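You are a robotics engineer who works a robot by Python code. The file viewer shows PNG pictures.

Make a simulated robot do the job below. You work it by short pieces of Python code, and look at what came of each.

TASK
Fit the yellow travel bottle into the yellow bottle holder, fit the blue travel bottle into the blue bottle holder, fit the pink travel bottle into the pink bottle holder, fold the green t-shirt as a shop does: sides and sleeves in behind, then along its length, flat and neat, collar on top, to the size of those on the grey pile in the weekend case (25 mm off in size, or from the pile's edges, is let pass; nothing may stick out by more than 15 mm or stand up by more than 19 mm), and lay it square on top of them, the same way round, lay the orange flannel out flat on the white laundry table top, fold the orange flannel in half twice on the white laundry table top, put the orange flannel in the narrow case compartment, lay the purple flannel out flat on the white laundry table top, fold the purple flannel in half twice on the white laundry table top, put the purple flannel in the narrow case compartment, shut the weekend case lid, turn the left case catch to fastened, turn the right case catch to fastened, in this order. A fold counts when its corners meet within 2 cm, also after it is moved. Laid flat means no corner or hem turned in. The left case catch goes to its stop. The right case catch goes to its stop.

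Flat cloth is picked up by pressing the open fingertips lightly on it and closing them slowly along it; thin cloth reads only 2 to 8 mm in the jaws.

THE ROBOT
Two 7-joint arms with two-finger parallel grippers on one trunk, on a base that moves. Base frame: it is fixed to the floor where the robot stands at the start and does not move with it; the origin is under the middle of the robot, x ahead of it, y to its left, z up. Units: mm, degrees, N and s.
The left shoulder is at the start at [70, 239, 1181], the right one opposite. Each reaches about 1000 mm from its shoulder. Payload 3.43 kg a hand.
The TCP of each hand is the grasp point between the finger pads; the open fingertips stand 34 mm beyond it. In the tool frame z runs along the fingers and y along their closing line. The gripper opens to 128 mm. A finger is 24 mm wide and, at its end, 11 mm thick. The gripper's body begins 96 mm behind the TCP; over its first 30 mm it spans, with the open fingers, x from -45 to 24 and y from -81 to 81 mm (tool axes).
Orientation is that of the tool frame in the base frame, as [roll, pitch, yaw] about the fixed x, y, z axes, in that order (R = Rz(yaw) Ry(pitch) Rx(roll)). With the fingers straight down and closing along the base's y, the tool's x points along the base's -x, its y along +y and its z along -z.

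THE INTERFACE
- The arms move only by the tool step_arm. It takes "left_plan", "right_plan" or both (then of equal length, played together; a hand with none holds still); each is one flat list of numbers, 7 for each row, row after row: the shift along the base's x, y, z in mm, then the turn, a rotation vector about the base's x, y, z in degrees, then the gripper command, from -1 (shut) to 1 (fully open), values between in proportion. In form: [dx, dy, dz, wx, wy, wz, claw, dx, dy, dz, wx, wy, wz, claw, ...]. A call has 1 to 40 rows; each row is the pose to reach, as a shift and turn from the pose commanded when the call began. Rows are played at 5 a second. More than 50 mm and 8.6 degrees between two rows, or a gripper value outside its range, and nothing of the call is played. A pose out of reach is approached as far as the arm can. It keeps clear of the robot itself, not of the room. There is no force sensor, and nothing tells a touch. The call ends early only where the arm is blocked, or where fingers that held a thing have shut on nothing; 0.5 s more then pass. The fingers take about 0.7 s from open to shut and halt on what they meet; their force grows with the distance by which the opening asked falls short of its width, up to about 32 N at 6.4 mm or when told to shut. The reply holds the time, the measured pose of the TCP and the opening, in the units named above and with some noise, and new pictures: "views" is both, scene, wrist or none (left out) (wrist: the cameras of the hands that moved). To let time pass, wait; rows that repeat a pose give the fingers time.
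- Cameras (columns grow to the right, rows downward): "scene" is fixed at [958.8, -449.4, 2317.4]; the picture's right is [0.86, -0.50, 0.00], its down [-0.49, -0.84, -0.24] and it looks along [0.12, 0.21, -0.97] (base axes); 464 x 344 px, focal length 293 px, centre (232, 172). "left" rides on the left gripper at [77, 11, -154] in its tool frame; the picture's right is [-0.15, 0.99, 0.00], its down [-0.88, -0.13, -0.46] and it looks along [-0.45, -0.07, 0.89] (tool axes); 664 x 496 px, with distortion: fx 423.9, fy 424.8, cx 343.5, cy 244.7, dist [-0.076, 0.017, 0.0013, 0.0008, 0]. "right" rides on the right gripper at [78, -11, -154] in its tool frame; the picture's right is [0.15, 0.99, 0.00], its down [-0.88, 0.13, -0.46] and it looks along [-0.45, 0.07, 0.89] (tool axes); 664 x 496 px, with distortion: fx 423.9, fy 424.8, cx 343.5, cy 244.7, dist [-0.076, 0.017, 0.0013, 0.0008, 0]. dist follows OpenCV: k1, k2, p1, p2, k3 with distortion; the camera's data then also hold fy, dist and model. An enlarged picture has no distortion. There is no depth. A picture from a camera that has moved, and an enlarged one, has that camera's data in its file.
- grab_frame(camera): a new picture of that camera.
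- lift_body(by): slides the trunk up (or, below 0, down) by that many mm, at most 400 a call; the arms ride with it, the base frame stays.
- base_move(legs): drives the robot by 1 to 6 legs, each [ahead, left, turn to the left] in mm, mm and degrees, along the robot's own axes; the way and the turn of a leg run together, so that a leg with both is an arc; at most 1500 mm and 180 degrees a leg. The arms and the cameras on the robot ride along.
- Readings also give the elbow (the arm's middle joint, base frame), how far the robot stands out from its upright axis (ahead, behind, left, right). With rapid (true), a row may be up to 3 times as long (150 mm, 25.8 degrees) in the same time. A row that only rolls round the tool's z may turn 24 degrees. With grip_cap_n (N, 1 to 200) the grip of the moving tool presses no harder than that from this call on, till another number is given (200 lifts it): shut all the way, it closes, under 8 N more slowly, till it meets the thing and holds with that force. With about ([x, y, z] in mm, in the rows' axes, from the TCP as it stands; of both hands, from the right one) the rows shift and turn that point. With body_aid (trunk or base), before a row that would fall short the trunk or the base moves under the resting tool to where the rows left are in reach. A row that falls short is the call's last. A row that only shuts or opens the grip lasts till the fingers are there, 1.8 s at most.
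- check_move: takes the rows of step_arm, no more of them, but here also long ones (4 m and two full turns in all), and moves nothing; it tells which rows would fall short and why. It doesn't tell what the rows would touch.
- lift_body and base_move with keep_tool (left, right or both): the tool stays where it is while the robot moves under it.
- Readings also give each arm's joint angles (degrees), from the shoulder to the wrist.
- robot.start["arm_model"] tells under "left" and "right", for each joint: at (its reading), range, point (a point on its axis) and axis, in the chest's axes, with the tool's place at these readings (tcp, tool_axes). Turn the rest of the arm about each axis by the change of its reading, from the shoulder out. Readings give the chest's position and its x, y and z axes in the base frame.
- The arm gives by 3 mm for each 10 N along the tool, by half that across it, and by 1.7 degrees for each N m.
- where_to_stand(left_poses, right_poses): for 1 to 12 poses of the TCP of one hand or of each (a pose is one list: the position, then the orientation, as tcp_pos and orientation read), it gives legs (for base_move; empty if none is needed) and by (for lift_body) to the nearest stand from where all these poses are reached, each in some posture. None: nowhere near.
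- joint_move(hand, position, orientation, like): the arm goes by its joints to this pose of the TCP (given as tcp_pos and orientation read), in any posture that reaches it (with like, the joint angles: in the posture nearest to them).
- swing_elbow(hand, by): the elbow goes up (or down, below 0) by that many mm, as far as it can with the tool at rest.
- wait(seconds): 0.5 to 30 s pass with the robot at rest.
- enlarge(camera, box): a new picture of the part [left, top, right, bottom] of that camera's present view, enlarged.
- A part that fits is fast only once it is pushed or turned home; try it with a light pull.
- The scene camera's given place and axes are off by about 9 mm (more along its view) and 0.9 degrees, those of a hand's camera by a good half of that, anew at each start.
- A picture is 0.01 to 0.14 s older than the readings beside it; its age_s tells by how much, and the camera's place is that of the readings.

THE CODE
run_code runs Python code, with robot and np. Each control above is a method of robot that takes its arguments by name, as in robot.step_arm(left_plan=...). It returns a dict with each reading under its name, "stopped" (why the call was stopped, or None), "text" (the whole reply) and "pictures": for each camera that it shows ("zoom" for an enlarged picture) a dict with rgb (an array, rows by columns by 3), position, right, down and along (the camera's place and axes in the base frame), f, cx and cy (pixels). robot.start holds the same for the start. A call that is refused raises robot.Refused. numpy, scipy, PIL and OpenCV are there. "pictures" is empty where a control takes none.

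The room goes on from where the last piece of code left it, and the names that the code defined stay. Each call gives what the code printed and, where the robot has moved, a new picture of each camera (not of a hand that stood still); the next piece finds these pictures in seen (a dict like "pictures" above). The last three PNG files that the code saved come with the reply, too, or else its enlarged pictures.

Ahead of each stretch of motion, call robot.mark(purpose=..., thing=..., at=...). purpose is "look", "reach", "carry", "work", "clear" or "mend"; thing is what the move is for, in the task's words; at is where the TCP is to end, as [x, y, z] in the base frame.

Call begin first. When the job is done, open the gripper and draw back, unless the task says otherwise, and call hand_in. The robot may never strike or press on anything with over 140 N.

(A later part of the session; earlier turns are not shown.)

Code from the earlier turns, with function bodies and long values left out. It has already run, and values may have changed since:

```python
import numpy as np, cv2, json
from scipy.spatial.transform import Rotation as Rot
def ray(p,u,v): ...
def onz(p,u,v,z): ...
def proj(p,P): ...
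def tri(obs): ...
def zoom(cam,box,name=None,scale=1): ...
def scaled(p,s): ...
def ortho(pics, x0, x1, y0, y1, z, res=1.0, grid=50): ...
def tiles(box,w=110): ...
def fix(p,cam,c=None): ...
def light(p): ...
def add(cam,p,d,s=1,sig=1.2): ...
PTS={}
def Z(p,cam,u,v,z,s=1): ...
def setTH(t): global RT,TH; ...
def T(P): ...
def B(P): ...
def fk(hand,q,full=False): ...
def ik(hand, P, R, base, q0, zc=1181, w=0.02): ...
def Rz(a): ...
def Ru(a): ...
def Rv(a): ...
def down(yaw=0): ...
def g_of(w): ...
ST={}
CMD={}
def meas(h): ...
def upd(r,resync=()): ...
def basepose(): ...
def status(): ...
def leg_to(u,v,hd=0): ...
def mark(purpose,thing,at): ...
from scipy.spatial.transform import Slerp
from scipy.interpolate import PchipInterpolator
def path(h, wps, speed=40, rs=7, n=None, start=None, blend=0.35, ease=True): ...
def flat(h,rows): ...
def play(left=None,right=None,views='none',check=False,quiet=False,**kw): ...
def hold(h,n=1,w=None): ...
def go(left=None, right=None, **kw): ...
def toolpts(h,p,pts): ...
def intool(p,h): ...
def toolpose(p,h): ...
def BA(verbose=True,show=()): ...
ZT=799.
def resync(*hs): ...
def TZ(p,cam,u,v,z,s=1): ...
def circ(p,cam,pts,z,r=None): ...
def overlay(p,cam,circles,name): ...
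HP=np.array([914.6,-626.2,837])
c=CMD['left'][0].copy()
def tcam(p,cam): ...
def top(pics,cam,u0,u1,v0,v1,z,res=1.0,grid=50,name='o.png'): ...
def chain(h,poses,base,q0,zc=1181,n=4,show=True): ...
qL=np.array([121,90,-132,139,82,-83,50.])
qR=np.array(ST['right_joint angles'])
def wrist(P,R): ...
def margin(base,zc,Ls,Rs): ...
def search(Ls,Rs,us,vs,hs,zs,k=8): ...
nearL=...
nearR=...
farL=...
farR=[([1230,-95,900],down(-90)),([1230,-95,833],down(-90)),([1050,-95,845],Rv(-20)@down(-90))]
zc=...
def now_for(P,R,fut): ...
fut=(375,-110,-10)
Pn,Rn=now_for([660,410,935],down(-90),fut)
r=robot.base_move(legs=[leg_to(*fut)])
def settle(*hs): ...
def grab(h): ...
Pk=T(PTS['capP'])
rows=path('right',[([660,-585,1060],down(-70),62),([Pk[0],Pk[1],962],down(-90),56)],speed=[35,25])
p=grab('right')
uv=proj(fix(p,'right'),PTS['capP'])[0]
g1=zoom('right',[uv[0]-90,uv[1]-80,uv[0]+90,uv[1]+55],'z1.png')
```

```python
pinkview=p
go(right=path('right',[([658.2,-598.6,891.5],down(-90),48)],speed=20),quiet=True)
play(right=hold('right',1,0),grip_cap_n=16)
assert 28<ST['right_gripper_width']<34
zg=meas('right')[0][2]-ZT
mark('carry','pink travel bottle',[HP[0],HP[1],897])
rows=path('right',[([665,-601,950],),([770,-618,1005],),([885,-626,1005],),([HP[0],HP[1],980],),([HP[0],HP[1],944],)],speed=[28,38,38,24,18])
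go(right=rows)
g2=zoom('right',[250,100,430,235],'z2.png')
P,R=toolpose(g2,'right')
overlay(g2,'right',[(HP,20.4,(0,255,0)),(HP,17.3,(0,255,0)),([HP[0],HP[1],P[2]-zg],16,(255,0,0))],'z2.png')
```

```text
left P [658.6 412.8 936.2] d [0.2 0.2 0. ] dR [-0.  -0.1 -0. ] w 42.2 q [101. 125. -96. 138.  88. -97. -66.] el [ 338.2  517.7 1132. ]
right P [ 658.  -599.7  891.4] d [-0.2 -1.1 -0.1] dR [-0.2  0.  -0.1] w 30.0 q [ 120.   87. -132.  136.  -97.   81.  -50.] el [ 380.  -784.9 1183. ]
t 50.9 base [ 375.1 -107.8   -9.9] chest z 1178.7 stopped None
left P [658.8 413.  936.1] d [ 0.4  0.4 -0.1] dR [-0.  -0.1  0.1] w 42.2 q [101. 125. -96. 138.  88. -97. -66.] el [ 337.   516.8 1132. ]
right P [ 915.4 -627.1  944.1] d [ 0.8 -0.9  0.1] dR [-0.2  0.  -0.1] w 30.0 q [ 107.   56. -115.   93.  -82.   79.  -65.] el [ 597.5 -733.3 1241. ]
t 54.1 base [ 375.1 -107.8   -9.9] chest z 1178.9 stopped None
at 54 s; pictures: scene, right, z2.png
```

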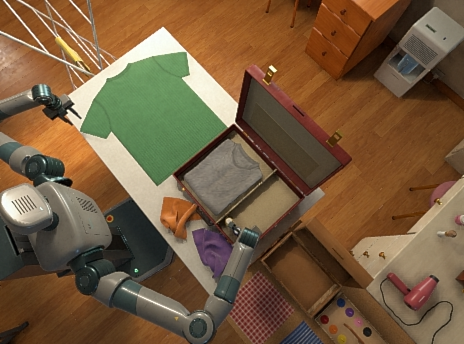

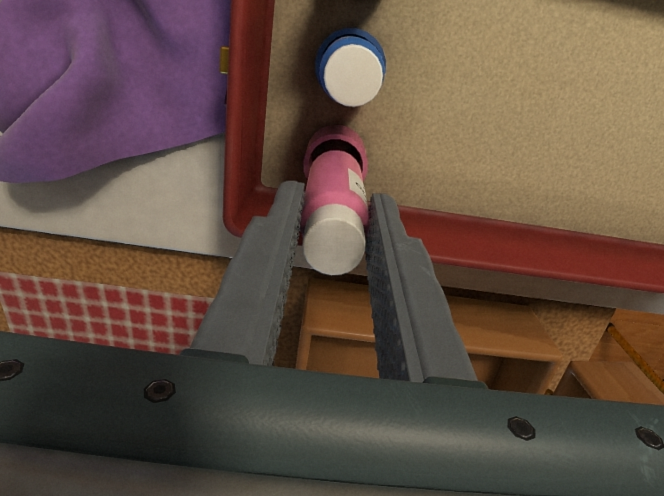

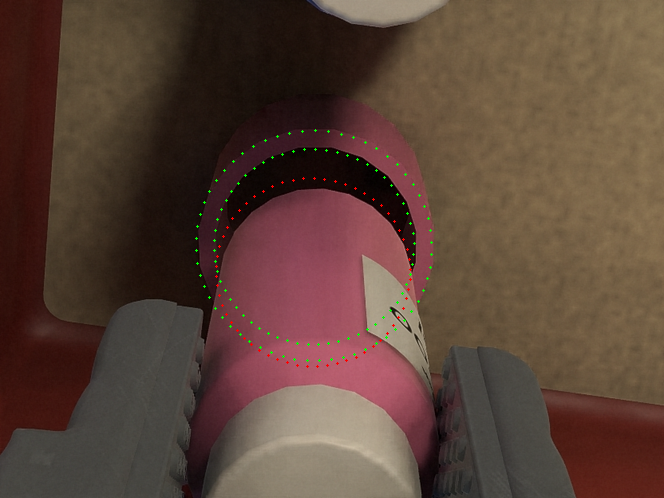

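```python
c=CMD['right'][0]+[0.3,2.0,0]
go(right=path('right',[([c[0],c[1],934],),([c[0],c[1],922],),([c[0],c[1],902],),([c[0],c[1],893.5],)],speed=[6,7,11,5]))
```

```text
left P [658.2 413.1 936.1] d [-0.2  0.5 -0.1] dR [-0.  -0.1 -0. ] w 42.2 q [101. 125. -96. 138.  88. -97. -66.] el [ 337.   516.8 1133. ]
right P [ 915.2 -625.5  897.5] d [ 0.3 -1.3  4. ] dR [-0.4  0.  -0.2] w 30.0 q [ 103.   55. -116.   93.  -84.   74.  -65.] el [ 605.9 -731.8 1225. ]
t 56.1 base [ 375.1 -107.9   -9.9] chest z 1179.4 stopped None
at 56 s; pictures: scene, right
```

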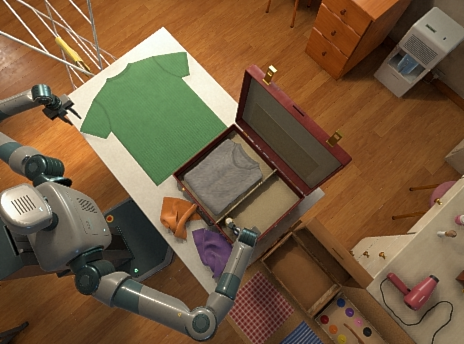

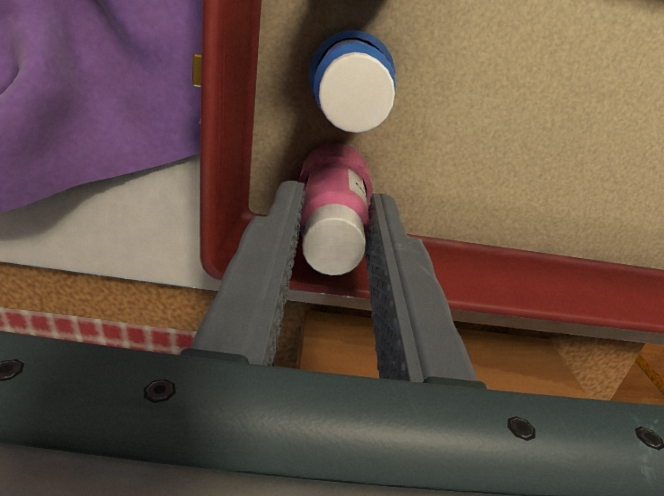

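```python
mark('clear','pink travel bottle',[c[0],c[1],960])
play(right=[(np.array([c[0],c[1],897.]),down(-90),0.),(np.array([c[0],c[1],897.]),down(-90),42.)],quiet=True)
mark('reach','green t-shirt',[782,-96,834])
rr=path('right',[([c[0],c[1],948],None,42),([890,-560,985],),([800,-200,960],),([782,-96,885],None,40),([782,-96,845],)],speed=[25,38,48,35,16])
rl=path('left',[([654,412,880],down(-90),40),([654,412,845],)],speed=[18,12])
rl=hold('left',len(rr)-len(rl))+rl
go(left=rl,right=rr,grip_cap_n=200)
zl=zoom('left',[220,110,460,290],'z1.png'); zr=zoom('right',[220,110,460,290],'z2.png')
```

```text
left P [654.4 410.8 844.2] d [ 0.4 -1.2 -0.8] dR [ 0.  -0.1  0.2] w 39.1 q [ 101.  126. -114.  137.   74.  -85.  -66.] el [ 332.4  513.6 1120.9]
right P [782.3 -97.2 845.3] d [ 0.3 -1.2  0.3] dR [-0.1  0.  -0.2] w 39.1 q [  98.    0. -114.  116.  -93.   65.   16.] el [ 827.5 -400.6 1228. ]
t 62.4 base [ 375.1 -107.8   -9.9] chest z 1178.2 stopped None
at 62 s; pictures: scene, right, left, z1.png, z2.png
```

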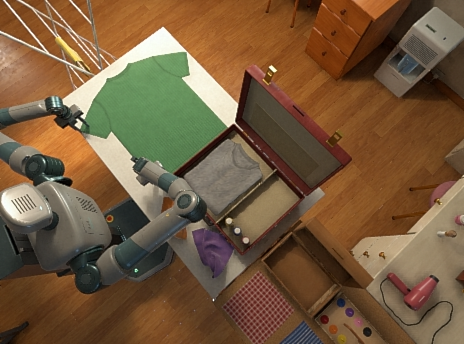

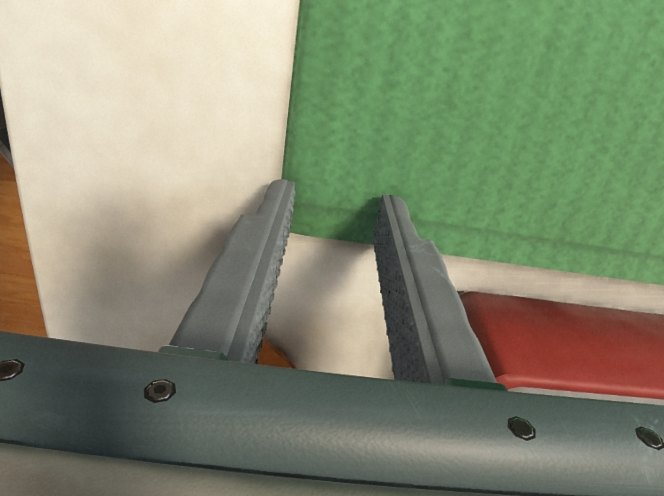

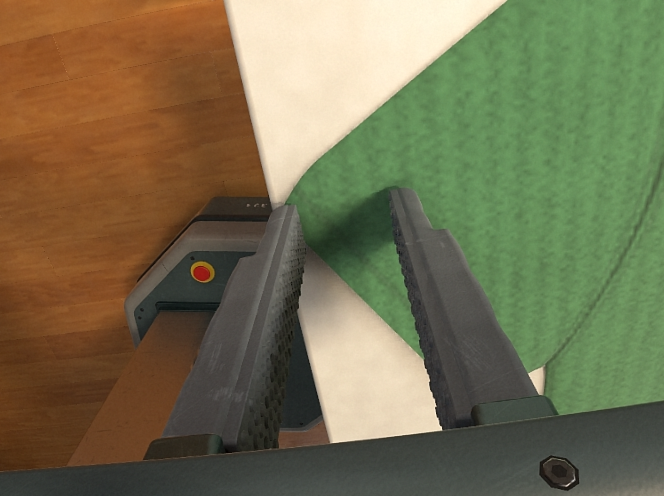

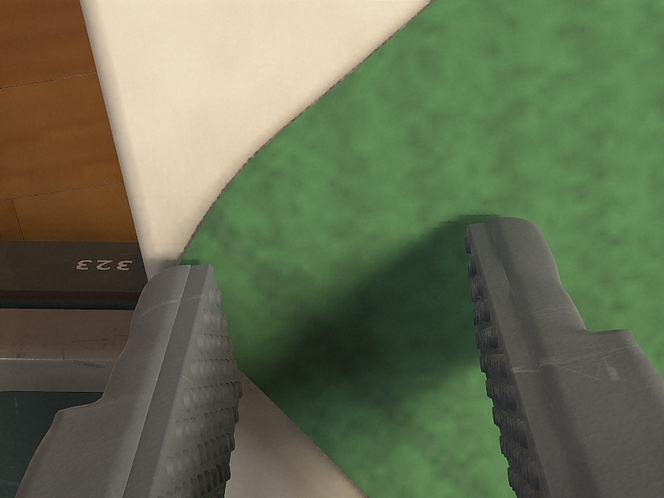

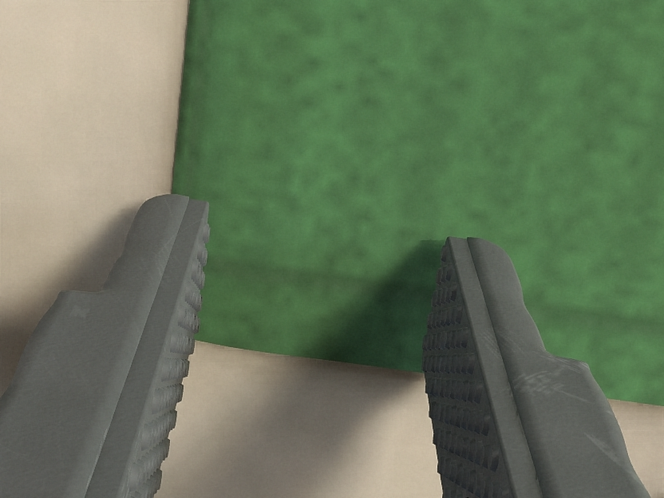

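```python
go(left=path('left',[([655,413,834],)],speed=5,ease=False),right=path('right',[([782,-95,833],)],speed=5,ease=False))
```

```text
left P [655.3 411.4 836.5] d [ 0.3 -1.6  2.5] dR [ 0.  -0.2  0.2] w 39.1 q [ 101.  125. -116.  137.   73.  -83.  -66.] el [ 334.5  514.2 1121. ]
right P [782.2 -97.  836.2] d [ 0.2 -2.   3.2] dR [-0.2 -0.2 -0.2] w 39.1 q [  98.   -0. -115.  116.  -94.   65.   16.] el [ 829.  -397.8 1221. ]
t 63.2 base [ 375.1 -107.8   -9.9] chest z 1178.5 stopped None
at 63 s; pictures: scene, right, left
```

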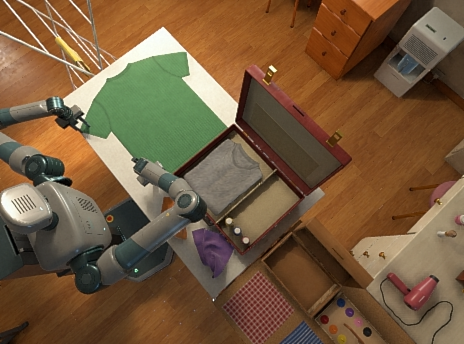

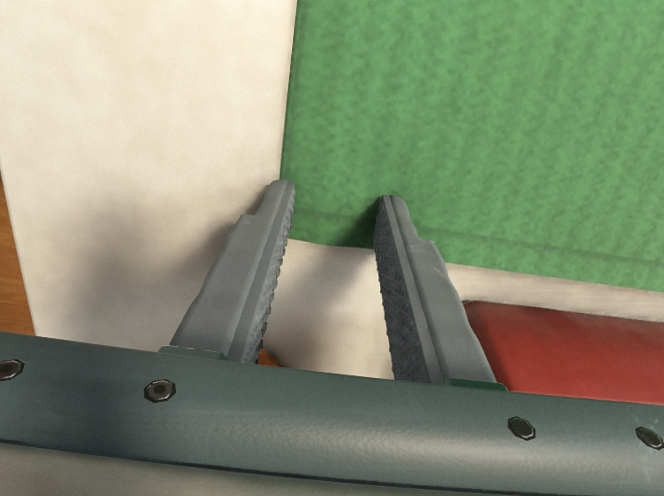

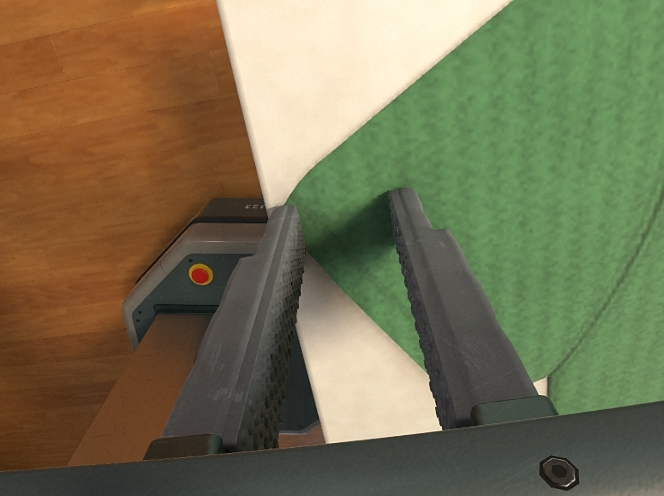

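```python
def pinch_rows(h,d,z=None,wend=4,step=6.5,frac=1.0):
    # d: unit vector toward the finger that stays put
    P,R,w0=CMD[h]; P=np.array(P,float); d=np.array(d,float)
    if z is not None: P[2]=z
    n=max(1,int(np.ceil((w0-13)/step))); ws=list(np.linspace(w0,13,n+1)[1:])
    rows=[(P+d*frac*(w0-w)/2,R,float(w)) for w in ws]
    rows+=[(P+d*frac*(w0-wend)/2,R,0.)]*3
    return rows
mark('work','green t-shirt',[672,412,836])
play(left=pinch_rows('left',[1,0,0],835),right=pinch_rows('right',[1,0,0],834))
zl=zoom('left',[220,110,460,290],'z1.png'); zr=zoom('right',[220,110,460,290],'z2.png')
```

```text
left P [672.7 411.7 836.6] d [-0.3 -1.3  1.6] dR [0.1 0.1 0.1] w 4.4 q [ 103.  122. -117.  135.   74.  -84.  -65.] el [ 356.2  521.5 1120. ]
right P [799.4 -95.8 836.3] d [-0.6 -0.8  2.3] dR [-0.2  0.  -0. ] w 4.2 q [  97.    0. -115.  113.  -93.   65.   12.] el [ 828.7 -399.8 1220. ]
t 65.1 base [ 375.1 -107.8   -9.9] chest z 1179.6 stopped None
at 66 s; pictures: scene, right, left, z1.png, z2.png
```

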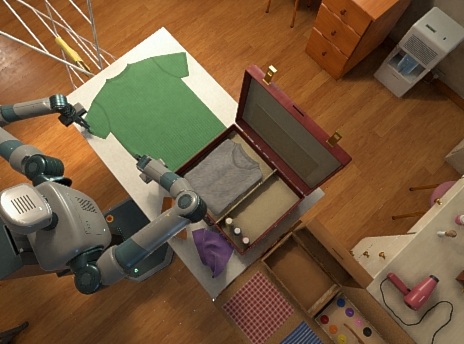

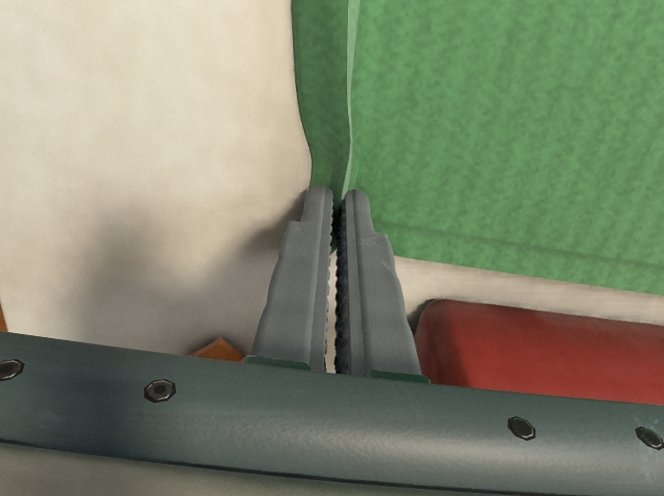

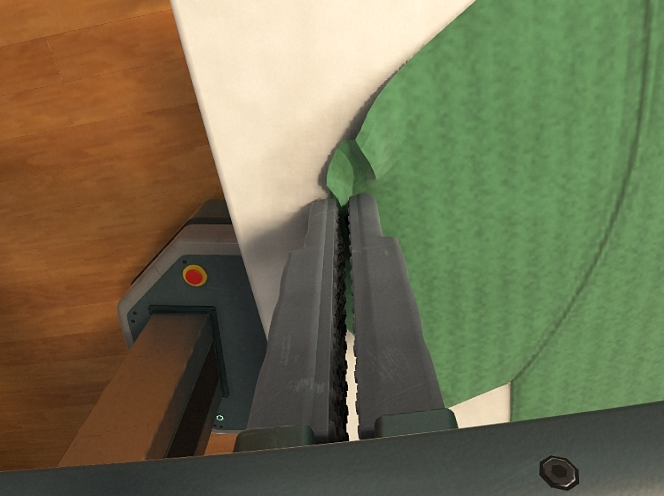

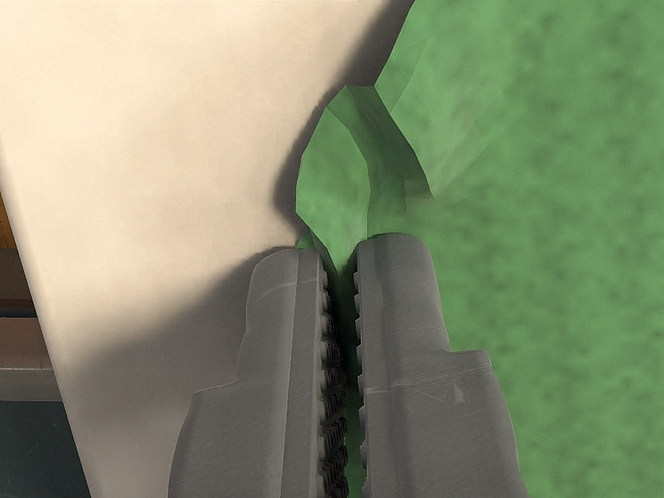

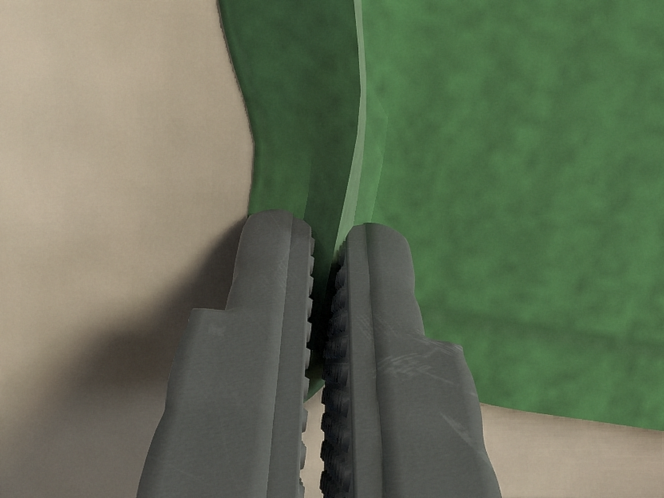

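```python
def tip2tcp(tip,R): return np.array(tip,float)-34*R[:,2]
def fold_rows(h,end_tip,hfrac,Rend,n,zs=802.5,tilt_from=0.35,prof=None):
    P0,R0,_=CMD[h]; t0=np.array(P0)+34*R0[:,2]; t0[2]=zs; t1=np.array(end_tip,float)
    d=np.linalg.norm((t1-t0)[:2])/2
    xs=np.array([0,0.04,0.25,0.5,0.75,0.93,1.]); zs_=np.array([0,0.22,0.72,1.0,0.58,0.17,0.]) if prof is None else np.array(prof)
    s=np.concatenate([[0],np.cumsum(np.hypot(np.diff(xs)*2,np.diff(zs_)*hfrac))]); s/=s[-1]
    f=PchipInterpolator(s,np.stack([xs,zs_],1)); sl=Slerp([0,1],Rot.from_matrix([R0,Rend])); rows=[]
    x=np.arange(1,n+1)/n; e=0.14; v=1/(1-e)
    x=np.where(x<e,v*x*x/(2*e),np.where(x>1-e,1-v*(1-x)**2/(2*e),v*(x-e/2)))
    for a,b in f(np.clip(x,0,1)):
        tip=t0+(t1-t0)*a+[0,0,b*hfrac*d]; R=sl(float(np.clip((a-tilt_from)/(0.95-tilt_from),0,1))).as_matrix()
        rows.append((tip2tcp(tip,R),R,0.))
    return rows
UF1=865.5
rl=fold_rows('left',[1054,413,816],0.72,Rv(20)@down(-90),20)
rr=fold_rows('right',[929,-95,816],0.72,Rv(20)@down(-90),20)
mark('work','green t-shirt',rl[-1][0])
go(left=rl,right=rr)
TT=tiles([60,25,240,200]); top(TT,'scene',600,1400,-150,660,805,0.9,name='z1.png');
```

```text
left P [1066.7  412.4  846.9] d [ 1.1 -0.6 -1. ] dR [-0.1 -0.1  0.2] w 3.6 q [  87.   54. -106.   47.  102.  -95.  -88.] el [ 813.4  391.2 1154. ]
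right P [941.  -95.9 847.9] d [ 0.4 -0.9 -0. ] dR [-0.4  0.  -0. ] w 4.2 q [  89.   -4. -108.   68.  -66.   84.  -32.] el [ 832.9 -364.9 1165. ]
t 71.0 base [ 375.1 -107.8   -9.9] chest z 1178.9 stopped None
at 71 s; pictures: scene, right, left, z1.png
```

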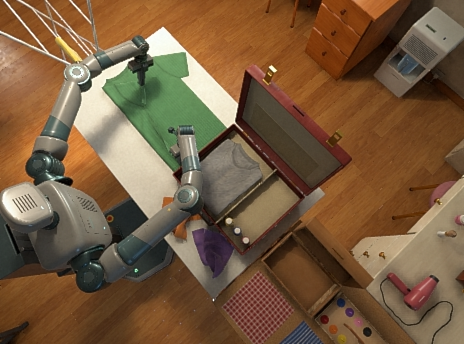

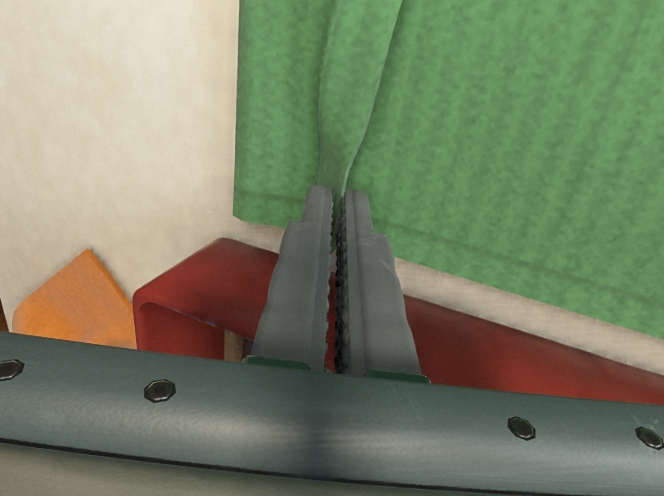

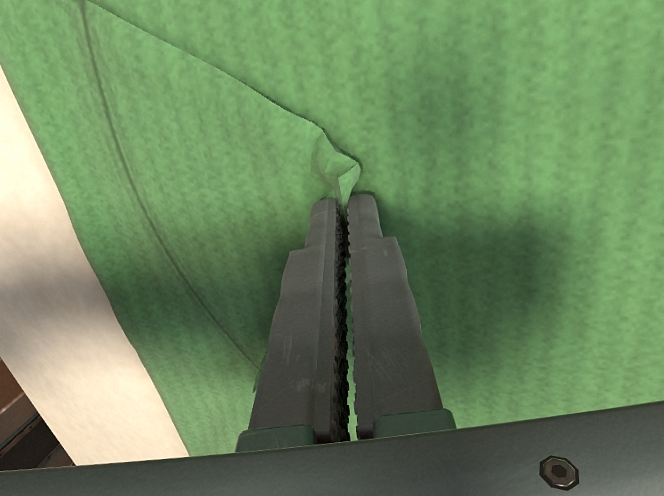

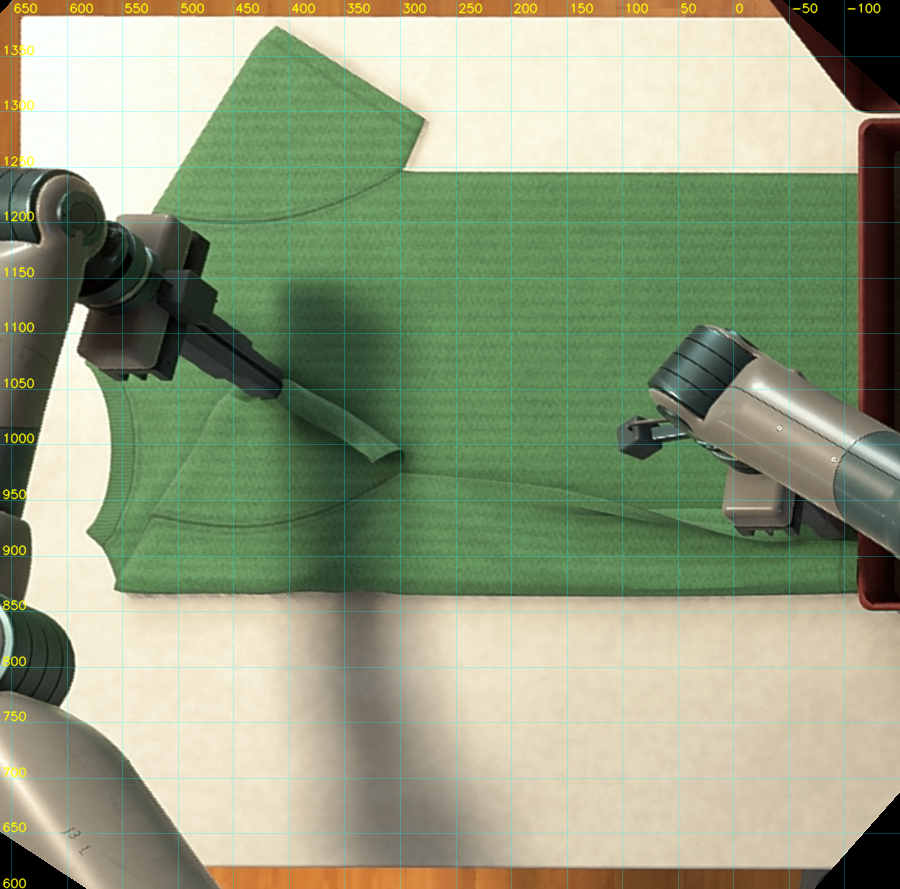

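```python
def rel_rows(h,d,w=30,n=3):
    P,R,_=CMD[h]; return [(np.array(P)+np.array(d,float)*(i+1)/n,R,float(w)) for i in range(n)]
mark('clear','green t-shirt',CMD['left'][0]+[14,0,0])
play(left=rel_rows('left',[14,0,1],32),right=rel_rows('right',[14,0,1],32))
TT=tiles([60,25,240,200]); top(TT,'scene',800,1300,-150,660,805,0.8,name='z1.png');
```

```text
left P [1080.1  412.2  847.7] d [ 0.5 -0.8 -1.2] dR [-0.2 -0.   0.2] w 31.7 q [  86.   51. -106.   41.  102.  -96.  -91.] el [ 827.5  373.5 1150. ]
right P [955.  -96.3 848.7] d [ 0.4 -1.3 -0.2] dR [-0.1 -0.1 -0. ] w 32.1 q [  89.   -5. -107.   64.  -66.   85.  -34.] el [ 833.1 -357.9 1163. ]
t 72.8 base [ 375.1 -107.8   -9.9] chest z 1178.9 stopped None
at 73 s; pictures: scene, right, left, z1.png
```

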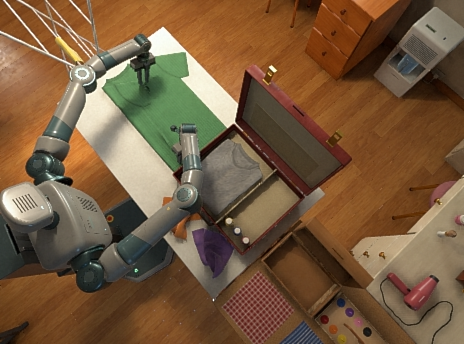

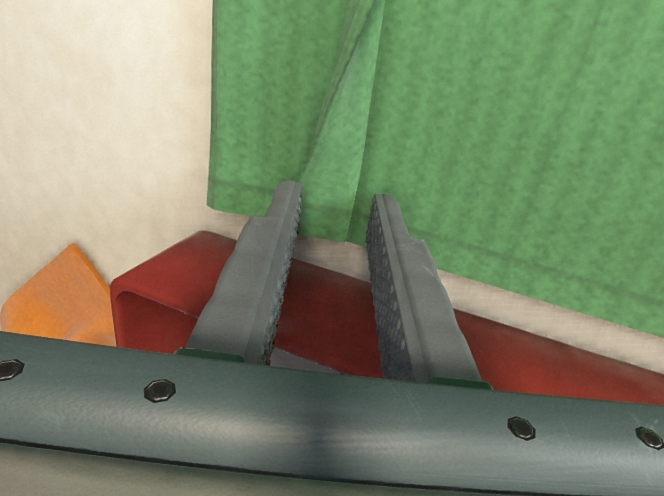

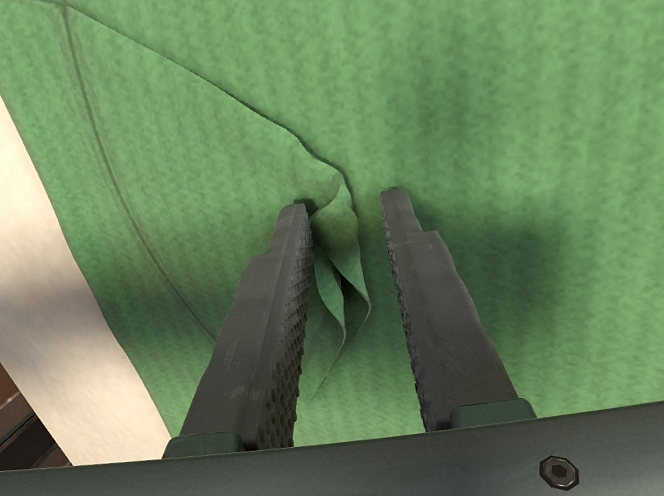

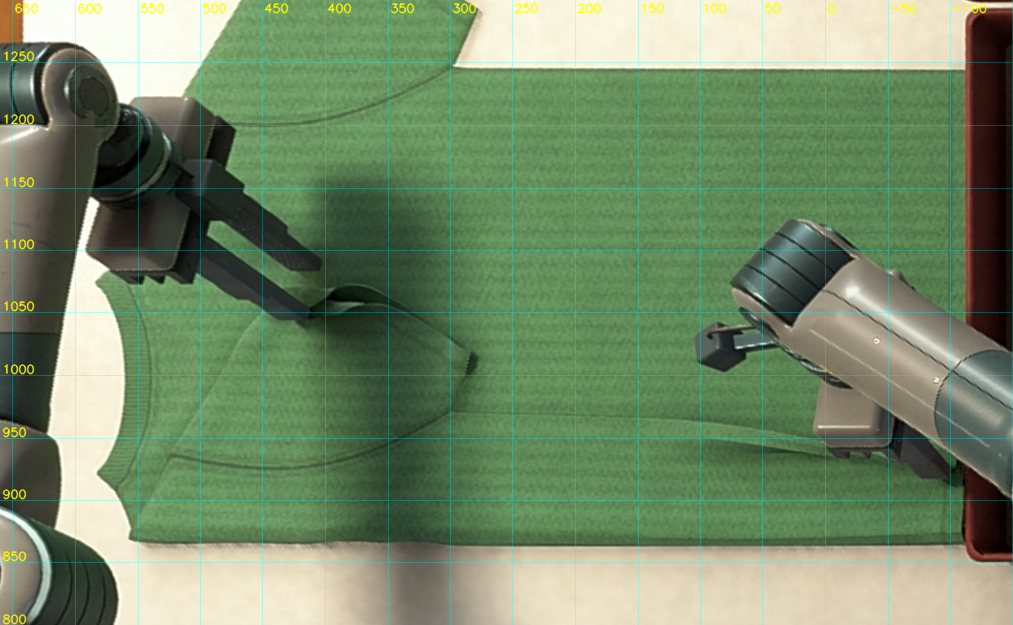

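```python
cl=CMD['left'][0].copy(); cr=CMD['right'][0].copy()
rl=path('left',[(cl+[30,0,0],Rv(12)@down(-90)),(cl+[42,0,30],Rv(5)@down(-90))],speed=[10,16],n=7)
rr=path('right',[(cr+[35,0,-3],Rv(12)@down(-90)),(cr+[55,0,30],Rv(5)@down(-90))],speed=[10,16],n=7)
go(left=rl,right=rr)
TT=tiles([60,25,240,200]); top(TT,'scene',800,1300,-150,660,805,0.8,name='z1.png');
```

```text
left P [1121.7  412.   877.9] d [ 0.1 -1.  -1. ] dR [-0.2  0.2  0.1] w 31.7 q [  91.   56. -106.   52.  100.  -84.  -86.] el [ 804.5  404.  1176. ]
right P [1010.1  -96.   878.6] d [ 0.5 -1.  -0.3] dR [-0.2  0.  -0.1] w 32.1 q [  95.   -5. -109.   67.  -73.   76.  -32.] el [ 832.4 -361.8 1204. ]
t 74.7 base [ 375.1 -107.8   -9.9] chest z 1178.0 stopped None
at 75 s; pictures: scene, right, left, z1.png
```

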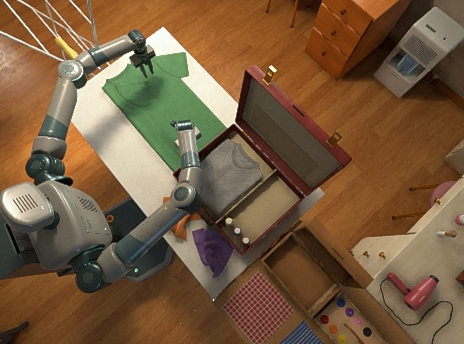

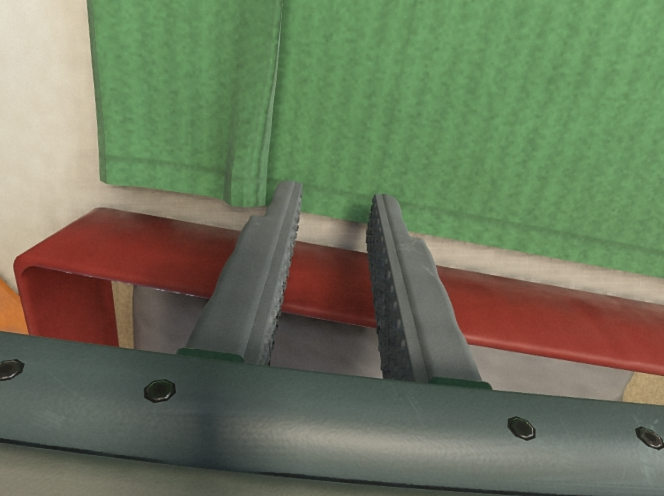

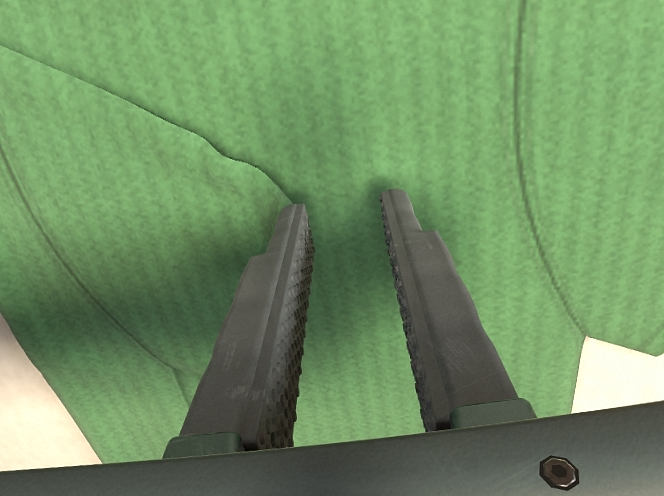

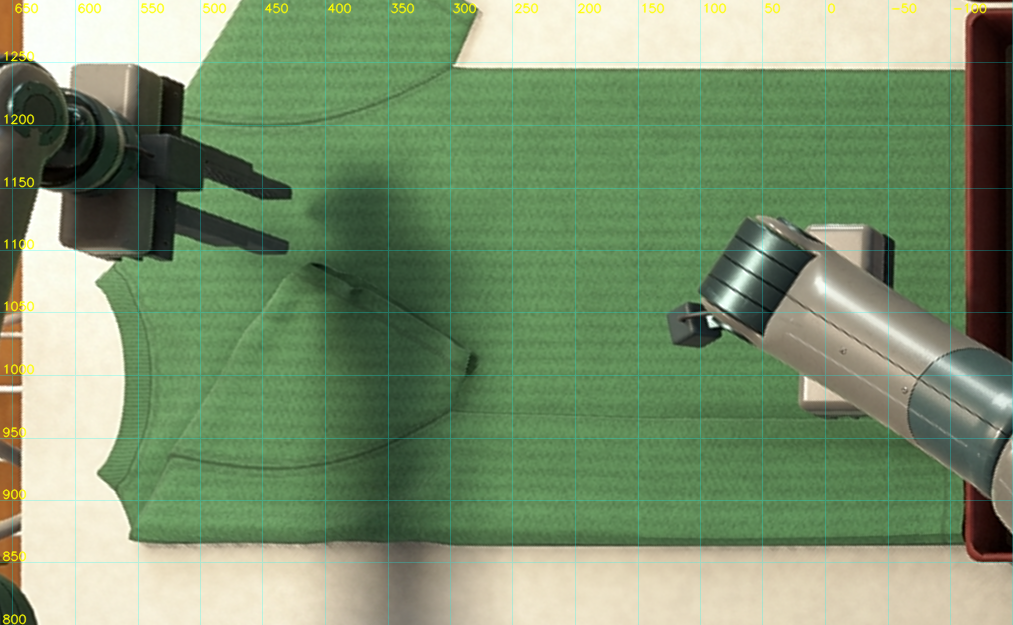

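```python
z=zoom('right',[80,30,340,225],'z1.png')
z2=zoom('scene',[135,70,175,100],'z2.png',2)
p=grab('right'); top([p],'right',840,1120,-140,40,806,0.3,name='z3.png');
```

```text
at 75 s; pictures: z1.png, z2.png, z3.png
```

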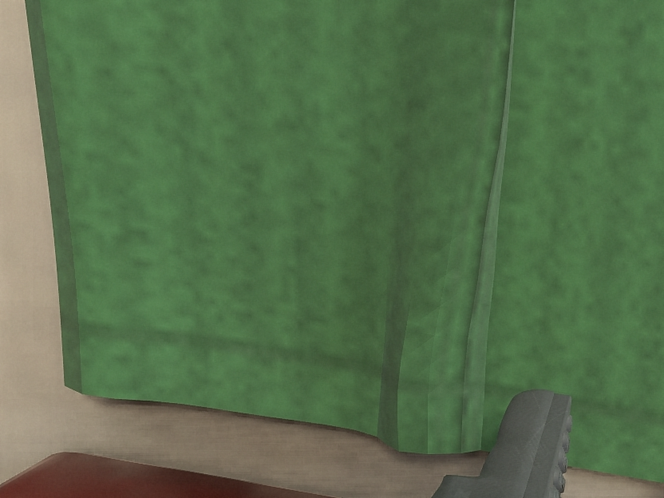

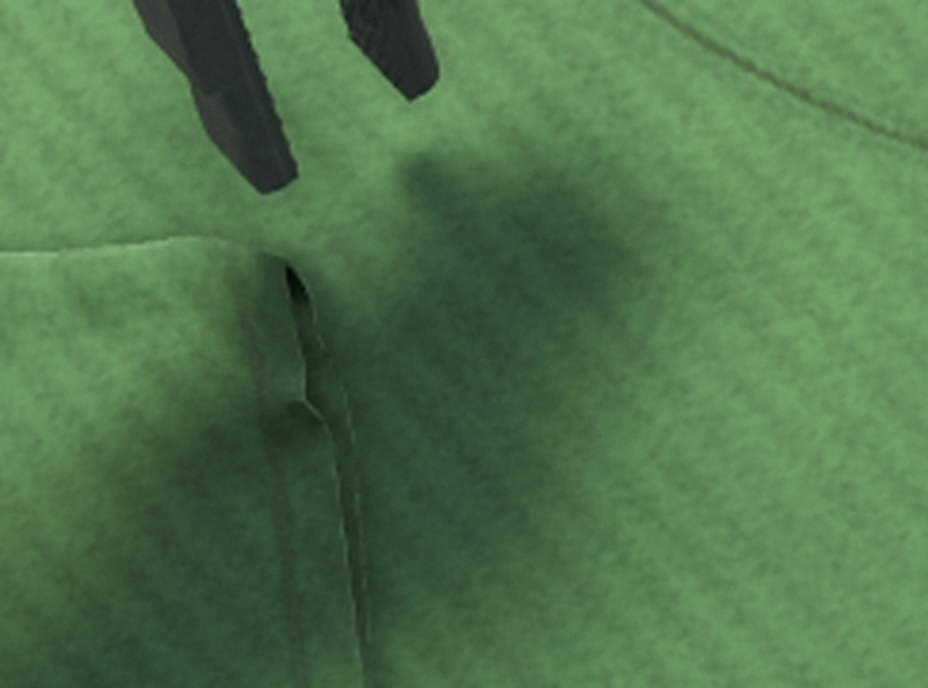

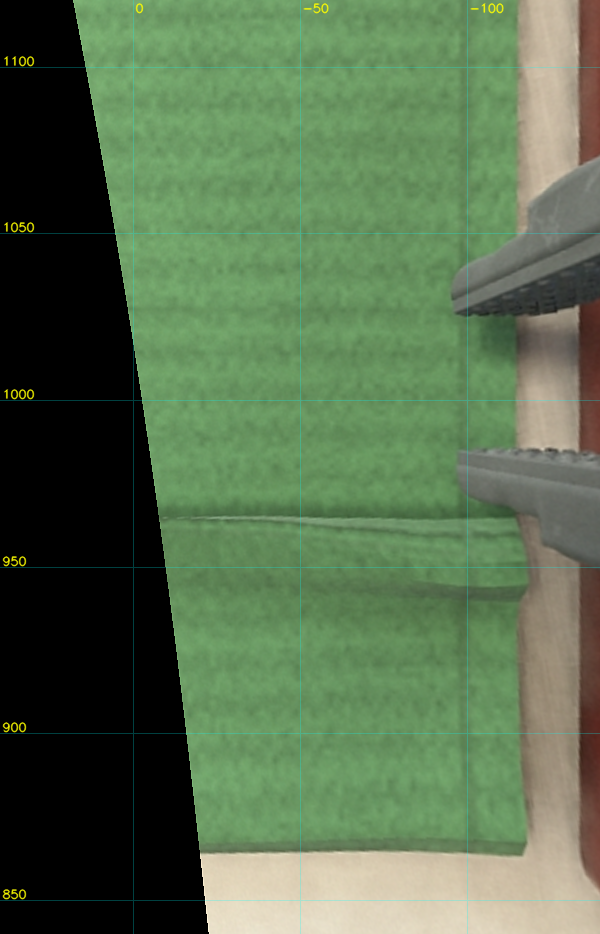

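```python
def onv(p,cam,u,v,vv,s=1):
    o,d=ray(tcam(p,cam),(u+.5)/s-.5,(v+.5)/s-.5); return o+d*(vv-o[1])/d[1]
def onu(p,cam,u,v,uu,s=1):
    o,d=ray(tcam(p,cam),(u+.5)/s-.5,(v+.5)/s-.5); return o+d*(uu-o[0])/d[0]
print('lid rim TL',onv(zc,'scene',212,82,-137,2),'outer TL',onv(zc,'scene',252,47,-137,2),'rim BL',onv(zc,'scene',161,338,-137,2))
print('lid rim TR',onv(zc,'scene',715,572,-668,2),'outer TR',onv(zc,'scene',753,535,-668,2))
farL=[([1340,412,880],down(-90)),([1350,412,836],down(-90)),([1140,412,980],down(-90)),([1040,412,915],Rv(-12)@down(-90)),([938,412,852],Rv(-20)@down(-90)),([915,412,860],Rv(-12)@down(-90)),([895,412,890],Rv(-3)@down(-90))]
farR=[([1222,-90,880],down(-90)),([1222,-90,836],down(-90)),([1064,-90,848],Rv(-20)@down(-90)),([1000,-90,880],Rv(-5)@down(-90))]
for base in ((585,-104,-10),(570,-104,-10)):
    print(margin(base,1179,farL,farR))
    chain('left',farL,base,ST['left_joint angles'],1179); chain('right',farR,base,ST['right_joint angles'],1179)
```

```text
Traceback (most recent call last):
  File "code47", line 6, in <module>
    print('lid rim TL',onv(zc,'scene',212,82,-137,2),'outer TL',onv(zc,'scene',252,47,-137,2),'rim BL',onv(zc,'scene',161,338,-137,2))
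                       ~~~^^^^^^^^^^^^^^^^^^^^^^^^^^
  File "code47", line 3, in onv
    o,d=ray(tcam(p,cam),(u+.5)/s-.5,(v+.5)/s-.5); return o+d*(vv-o[1])/d[1]
            ~~~~^^^^^^^
  File "code32", line 3, in tcam
    q=fix(p,cam)
  File "code8", line 6, in fix
    q=dict(p); R=np.stack([p['right'],p['down'],p['along']],1).astype(float)
TypeError: 'int' object is not iterable
at 75 s; pictures: none, as the robot has not moved
```

```python
zlid=zoom('scene',[230,55,360,190])
print('lid rim TL',onv(zlid,'scene',212,82,-137,2),'outer TL',onv(zlid,'scene',252,47,-137,2),'rim BL',onv(zlid,'scene',161,338,-137,2))
print('lid rim TR',onv(zlid,'scene',715,572,-668,2),'outer TR',onv(zlid,'scene',753,535,-668,2))
farL=[([1340,412,880],down(-90)),([1350,412,836],down(-90)),([1140,412,980],down(-90)),([1040,412,915],Rv(-12)@down(-90)),([938,412,852],Rv(-20)@down(-90)),([915,412,860],Rv(-12)@down(-90)),([895,412,890],Rv(-3)@down(-90))]
farR=[([1222,-90,880],down(-90)),([1222,-90,836],down(-90)),([1064,-90,848],Rv(-20)@down(-90)),([1000,-90,880],Rv(-5)@down(-90))]
for base in ((585,-104,-10),(570,-104,-10)):
    print(margin(base,1179,farL,farR))
    chain('left',farL,base,ST['left_joint angles'],1179); chain('right',farR,base,ST['right_joint angles'],1179)
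```

```text
lid rim TL [1336.4 -137.  1284. ] outer TL [1378.1 -137.  1288.4] rim BL [1282.9 -137.   880.5]
lid rim TR [1362.9 -668.  1232.9] outer TR [1413.8 -668.  1215.2]
24.637176874567615
  left [1340.  412.  880.] [  91.   58. -105.   55.   99.  -79.  -84.] err 0.0 elbow [1007.  417. 1176.]
  left [1350.  412.  836.] [  86.   55. -105.   49.  100.  -75.  -87.] err 0.0 elbow [1022.  399. 1153.]
  left [1140.  412.  980.] [104.  87. -99. 103.  92. -95. -64.] err 0.0 elbow [ 824.  530. 1188.]
  left [1040.  412.  915.] [ 102.  107. -105.  126.   79.  -79.  -60.] err 0.0 elbow [ 682.  549. 1152.]
  left [938. 412. 852.] [ 100.  126. -115.  137.   64.  -64.  -64.] err 0.0 elbow [ 540.  517. 1126.]
  left [915. 412. 860.] [  97.  124. -111.  137.   71.  -72.  -64.] err 0.0 elbow [ 550.  522. 1142.]
  left [895. 412. 890.] [  94.  122. -103.  137.   80.  -83.  -64.] err 0.0 elbow [ 567.  529. 1158.]
  right [1222.  -90.  880.] [  96.   -5. -110.   70.  -77.   72.  -28.] err 0.0 elbow [1042. -360. 1211.]
  right [1222.  -90.  836.] [  92.   -6. -113.   68.  -79.   70.  -28.] err 0.0 elbow [1043. -354. 1183.]
  right [1064.  -90.  848.] [  99.   -2. -117.  116. -114.   69.   26.] err 0.0 elbow [1039. -382. 1231.]
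  right [1000.  -90.  880.] [ 100.    0. -110.  118.  -96.   69.   18.] err 0.0 elbow [1035. -397. 1245.]
23.703899427676674
  left [1340.  412.  880.] [  90.   55. -105.   49.  100.  -79.  -86.] err 0.0 elbow [1007.  401. 1173.]
  left [1350.  412.  836.] [  85.   51. -104.   42.  101.  -76.  -90.] err 0.0 elbow [1022.  380. 1148.]
  left [1140.  412.  980.] [ 104.   85. -100.  100.   92.  -94.  -65.] err 0.0 elbow [ 823.  526. 1191.]
  left [1040.  412.  915.] [ 101.  105. -105.  124.   80.  -78.  -60.] err 0.0 elbow [ 682.  549. 1156.]
  left [938. 412. 852.] [  99.  123. -115.  136.   64.  -64.  -62.] err 0.0 elbow [ 543.  524. 1131.]
  left [915. 412. 860.] [  96.  122. -111.  136.   71.  -71.  -63.] err 0.0 elbow [ 553.  529. 1145.]
  left [895. 412. 890.] [  94.  120. -103.  136.   81.  -83.  -63.] err 0.0 elbow [ 569.  534. 1158.]
  right [1222.  -90.  880.] [  95.   -6. -110.   66.  -76.   73.  -31.] err 0.0 elbow [1027. -351. 1206.]
  right [1222.  -90.  836.] [  91.   -7. -112.   64.  -78.   71.  -31.] err 0.0 elbow [1028. -346. 1178.]
  right [1064.  -90.  848.] [  99.   -2. -117.  114. -114.   68.   23.] err 0.0 elbow [1023. -384. 1231.]
  right [1000.  -90.  880.] [ 100.    1. -111.  116.  -95.   68.   15.] err 0.0 elbow [1020. -399. 1245.]
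at 75 s; pictures: 159_zoom.png
```

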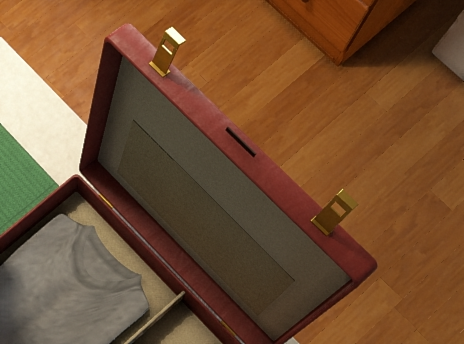

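```python
mark('reach','green t-shirt',[1350,412,836])
r=robot.base_move(legs=[leg_to(578,-92,-10)]); upd(r,('left','right')); status()
settle('left','right')
pl=grab('left'); pr=grab('right')
top([pl],'left',1230,1400,300,520,803,0.3,name='z1.png'); top([pr],'right',1130,1300,-150,50,803,0.3,name='z2.png');
```

```text
left P [1324.6  426.3  878.7] d [0. 0. 0.] dR [0. 0. 0.] w 31.7 q [  91.   56. -106.   52.  100.  -84.  -85.] el [1006.5  420.8 1176. ]
right P [1211.7  -81.5  879. ] d [0. 0. 0.] dR [0. 0. 0.] w 32.1 q [  95.   -5. -109.   67.  -73.   76.  -32.] el [1033.1 -346.8 1204. ]
t 77.2 base [576.1 -93.5 -10. ] chest z 1178.1 stopped None
left settled [1324.3  426.   878.8]
right settled [1211.9  -80.8  878.9]
at 77 s; pictures: scene, right, left, z1.png, z2.png
```

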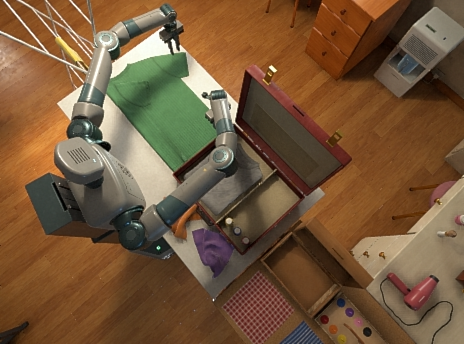

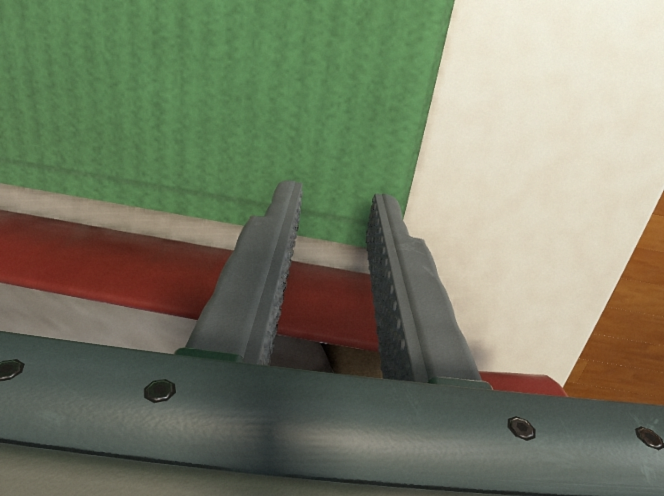

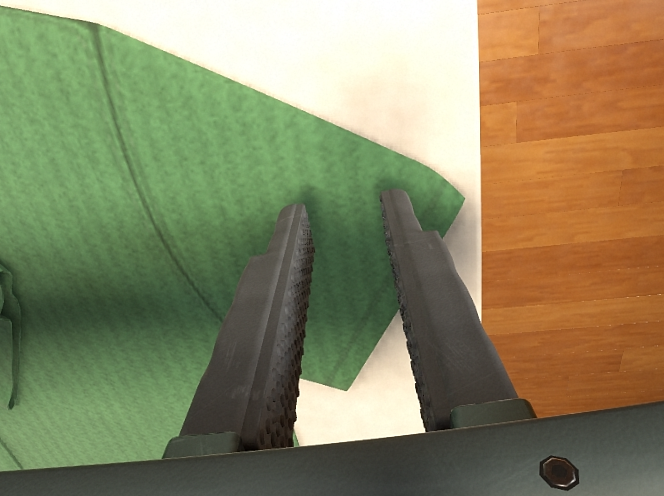

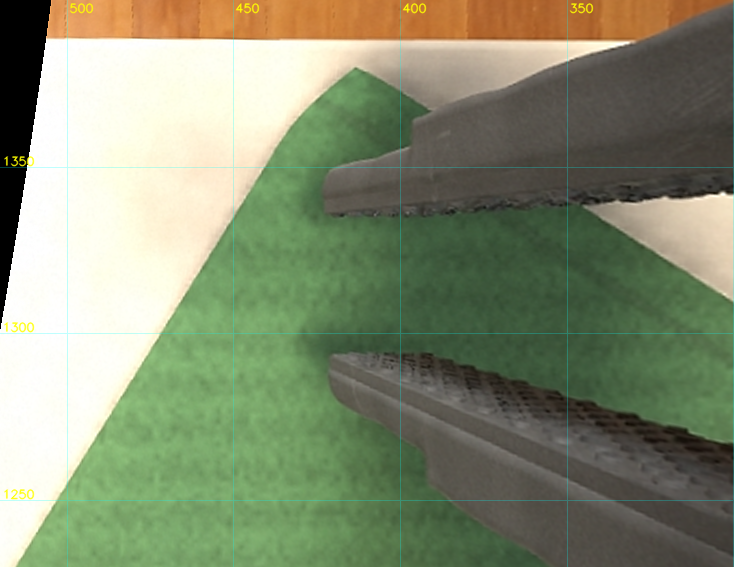

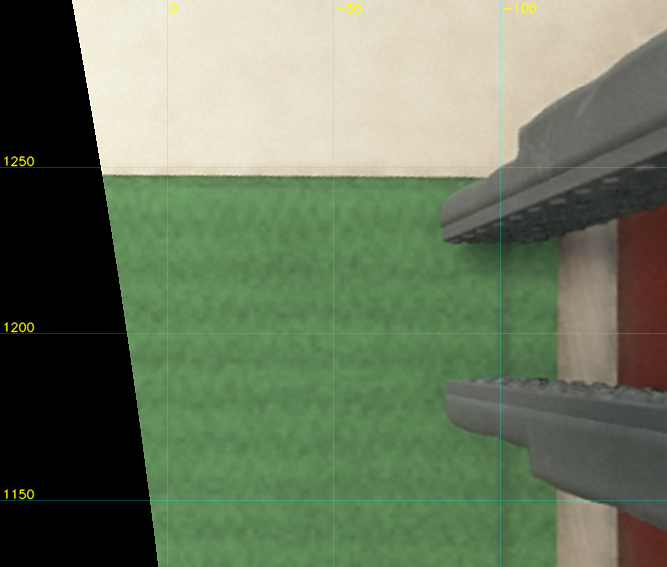

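```python
rl=path('left',[([1353,411.5,850],down(-90)),([1354,411.5,835],)],speed=[14,6],n=7)
rr=path('right',[([1224,-83,850],down(-90)),([1224,-83,834.3],)],speed=[14,6],n=7)
go(left=rl,right=rr)
assert 0.8<meas('left')[0][2]-835<4 and 0.8<meas('right')[0][2]-834.3<4
mark('work','green t-shirt',[1340,411,836])
play(left=pinch_rows('left',[-1,0,0]),right=pinch_rows('right',[-1,0,0]))
```

```text
left P [1354.1  411.5  836.8] d [ 0.1 -0.   1.8] dR [ 0.1 -0.1 -0. ] w 31.7 q [  86.   53. -103.   49.   99.  -76.  -85.] el [1018.9  404.3 1153. ]
right P [1224.1  -83.7  836.4] d [ 0.1 -0.7  2.1] dR [-0.1  0.2 -0.2] w 32.1 q [  92.   -5. -112.   68.  -79.   70.  -30.] el [1034.3 -346.  1183. ]
t 78.9 base [576.1 -93.5 -10. ] chest z 1178.3 stopped None
left P [1341.1  411.6  836.7] d [1.1 0.1 1.7] dR [-0.3 -0.4 -0. ] w 1.7 q [  86.   56. -103.   54.   98.  -75.  -83.] el [1006.4  419.8 1155. ]
right P [1210.7  -83.8  836.5] d [ 0.7 -0.8  2.2] dR [-0.  -0.  -0.3] w 5.1 q [  93.   -4. -112.   72.  -80.   69.  -26.] el [1033.9 -354.1 1187. ]
t 80.2 base [576.1 -93.5 -10. ] chest z 1178.1 stopped None
at 80 s; pictures: scene, right, left
```

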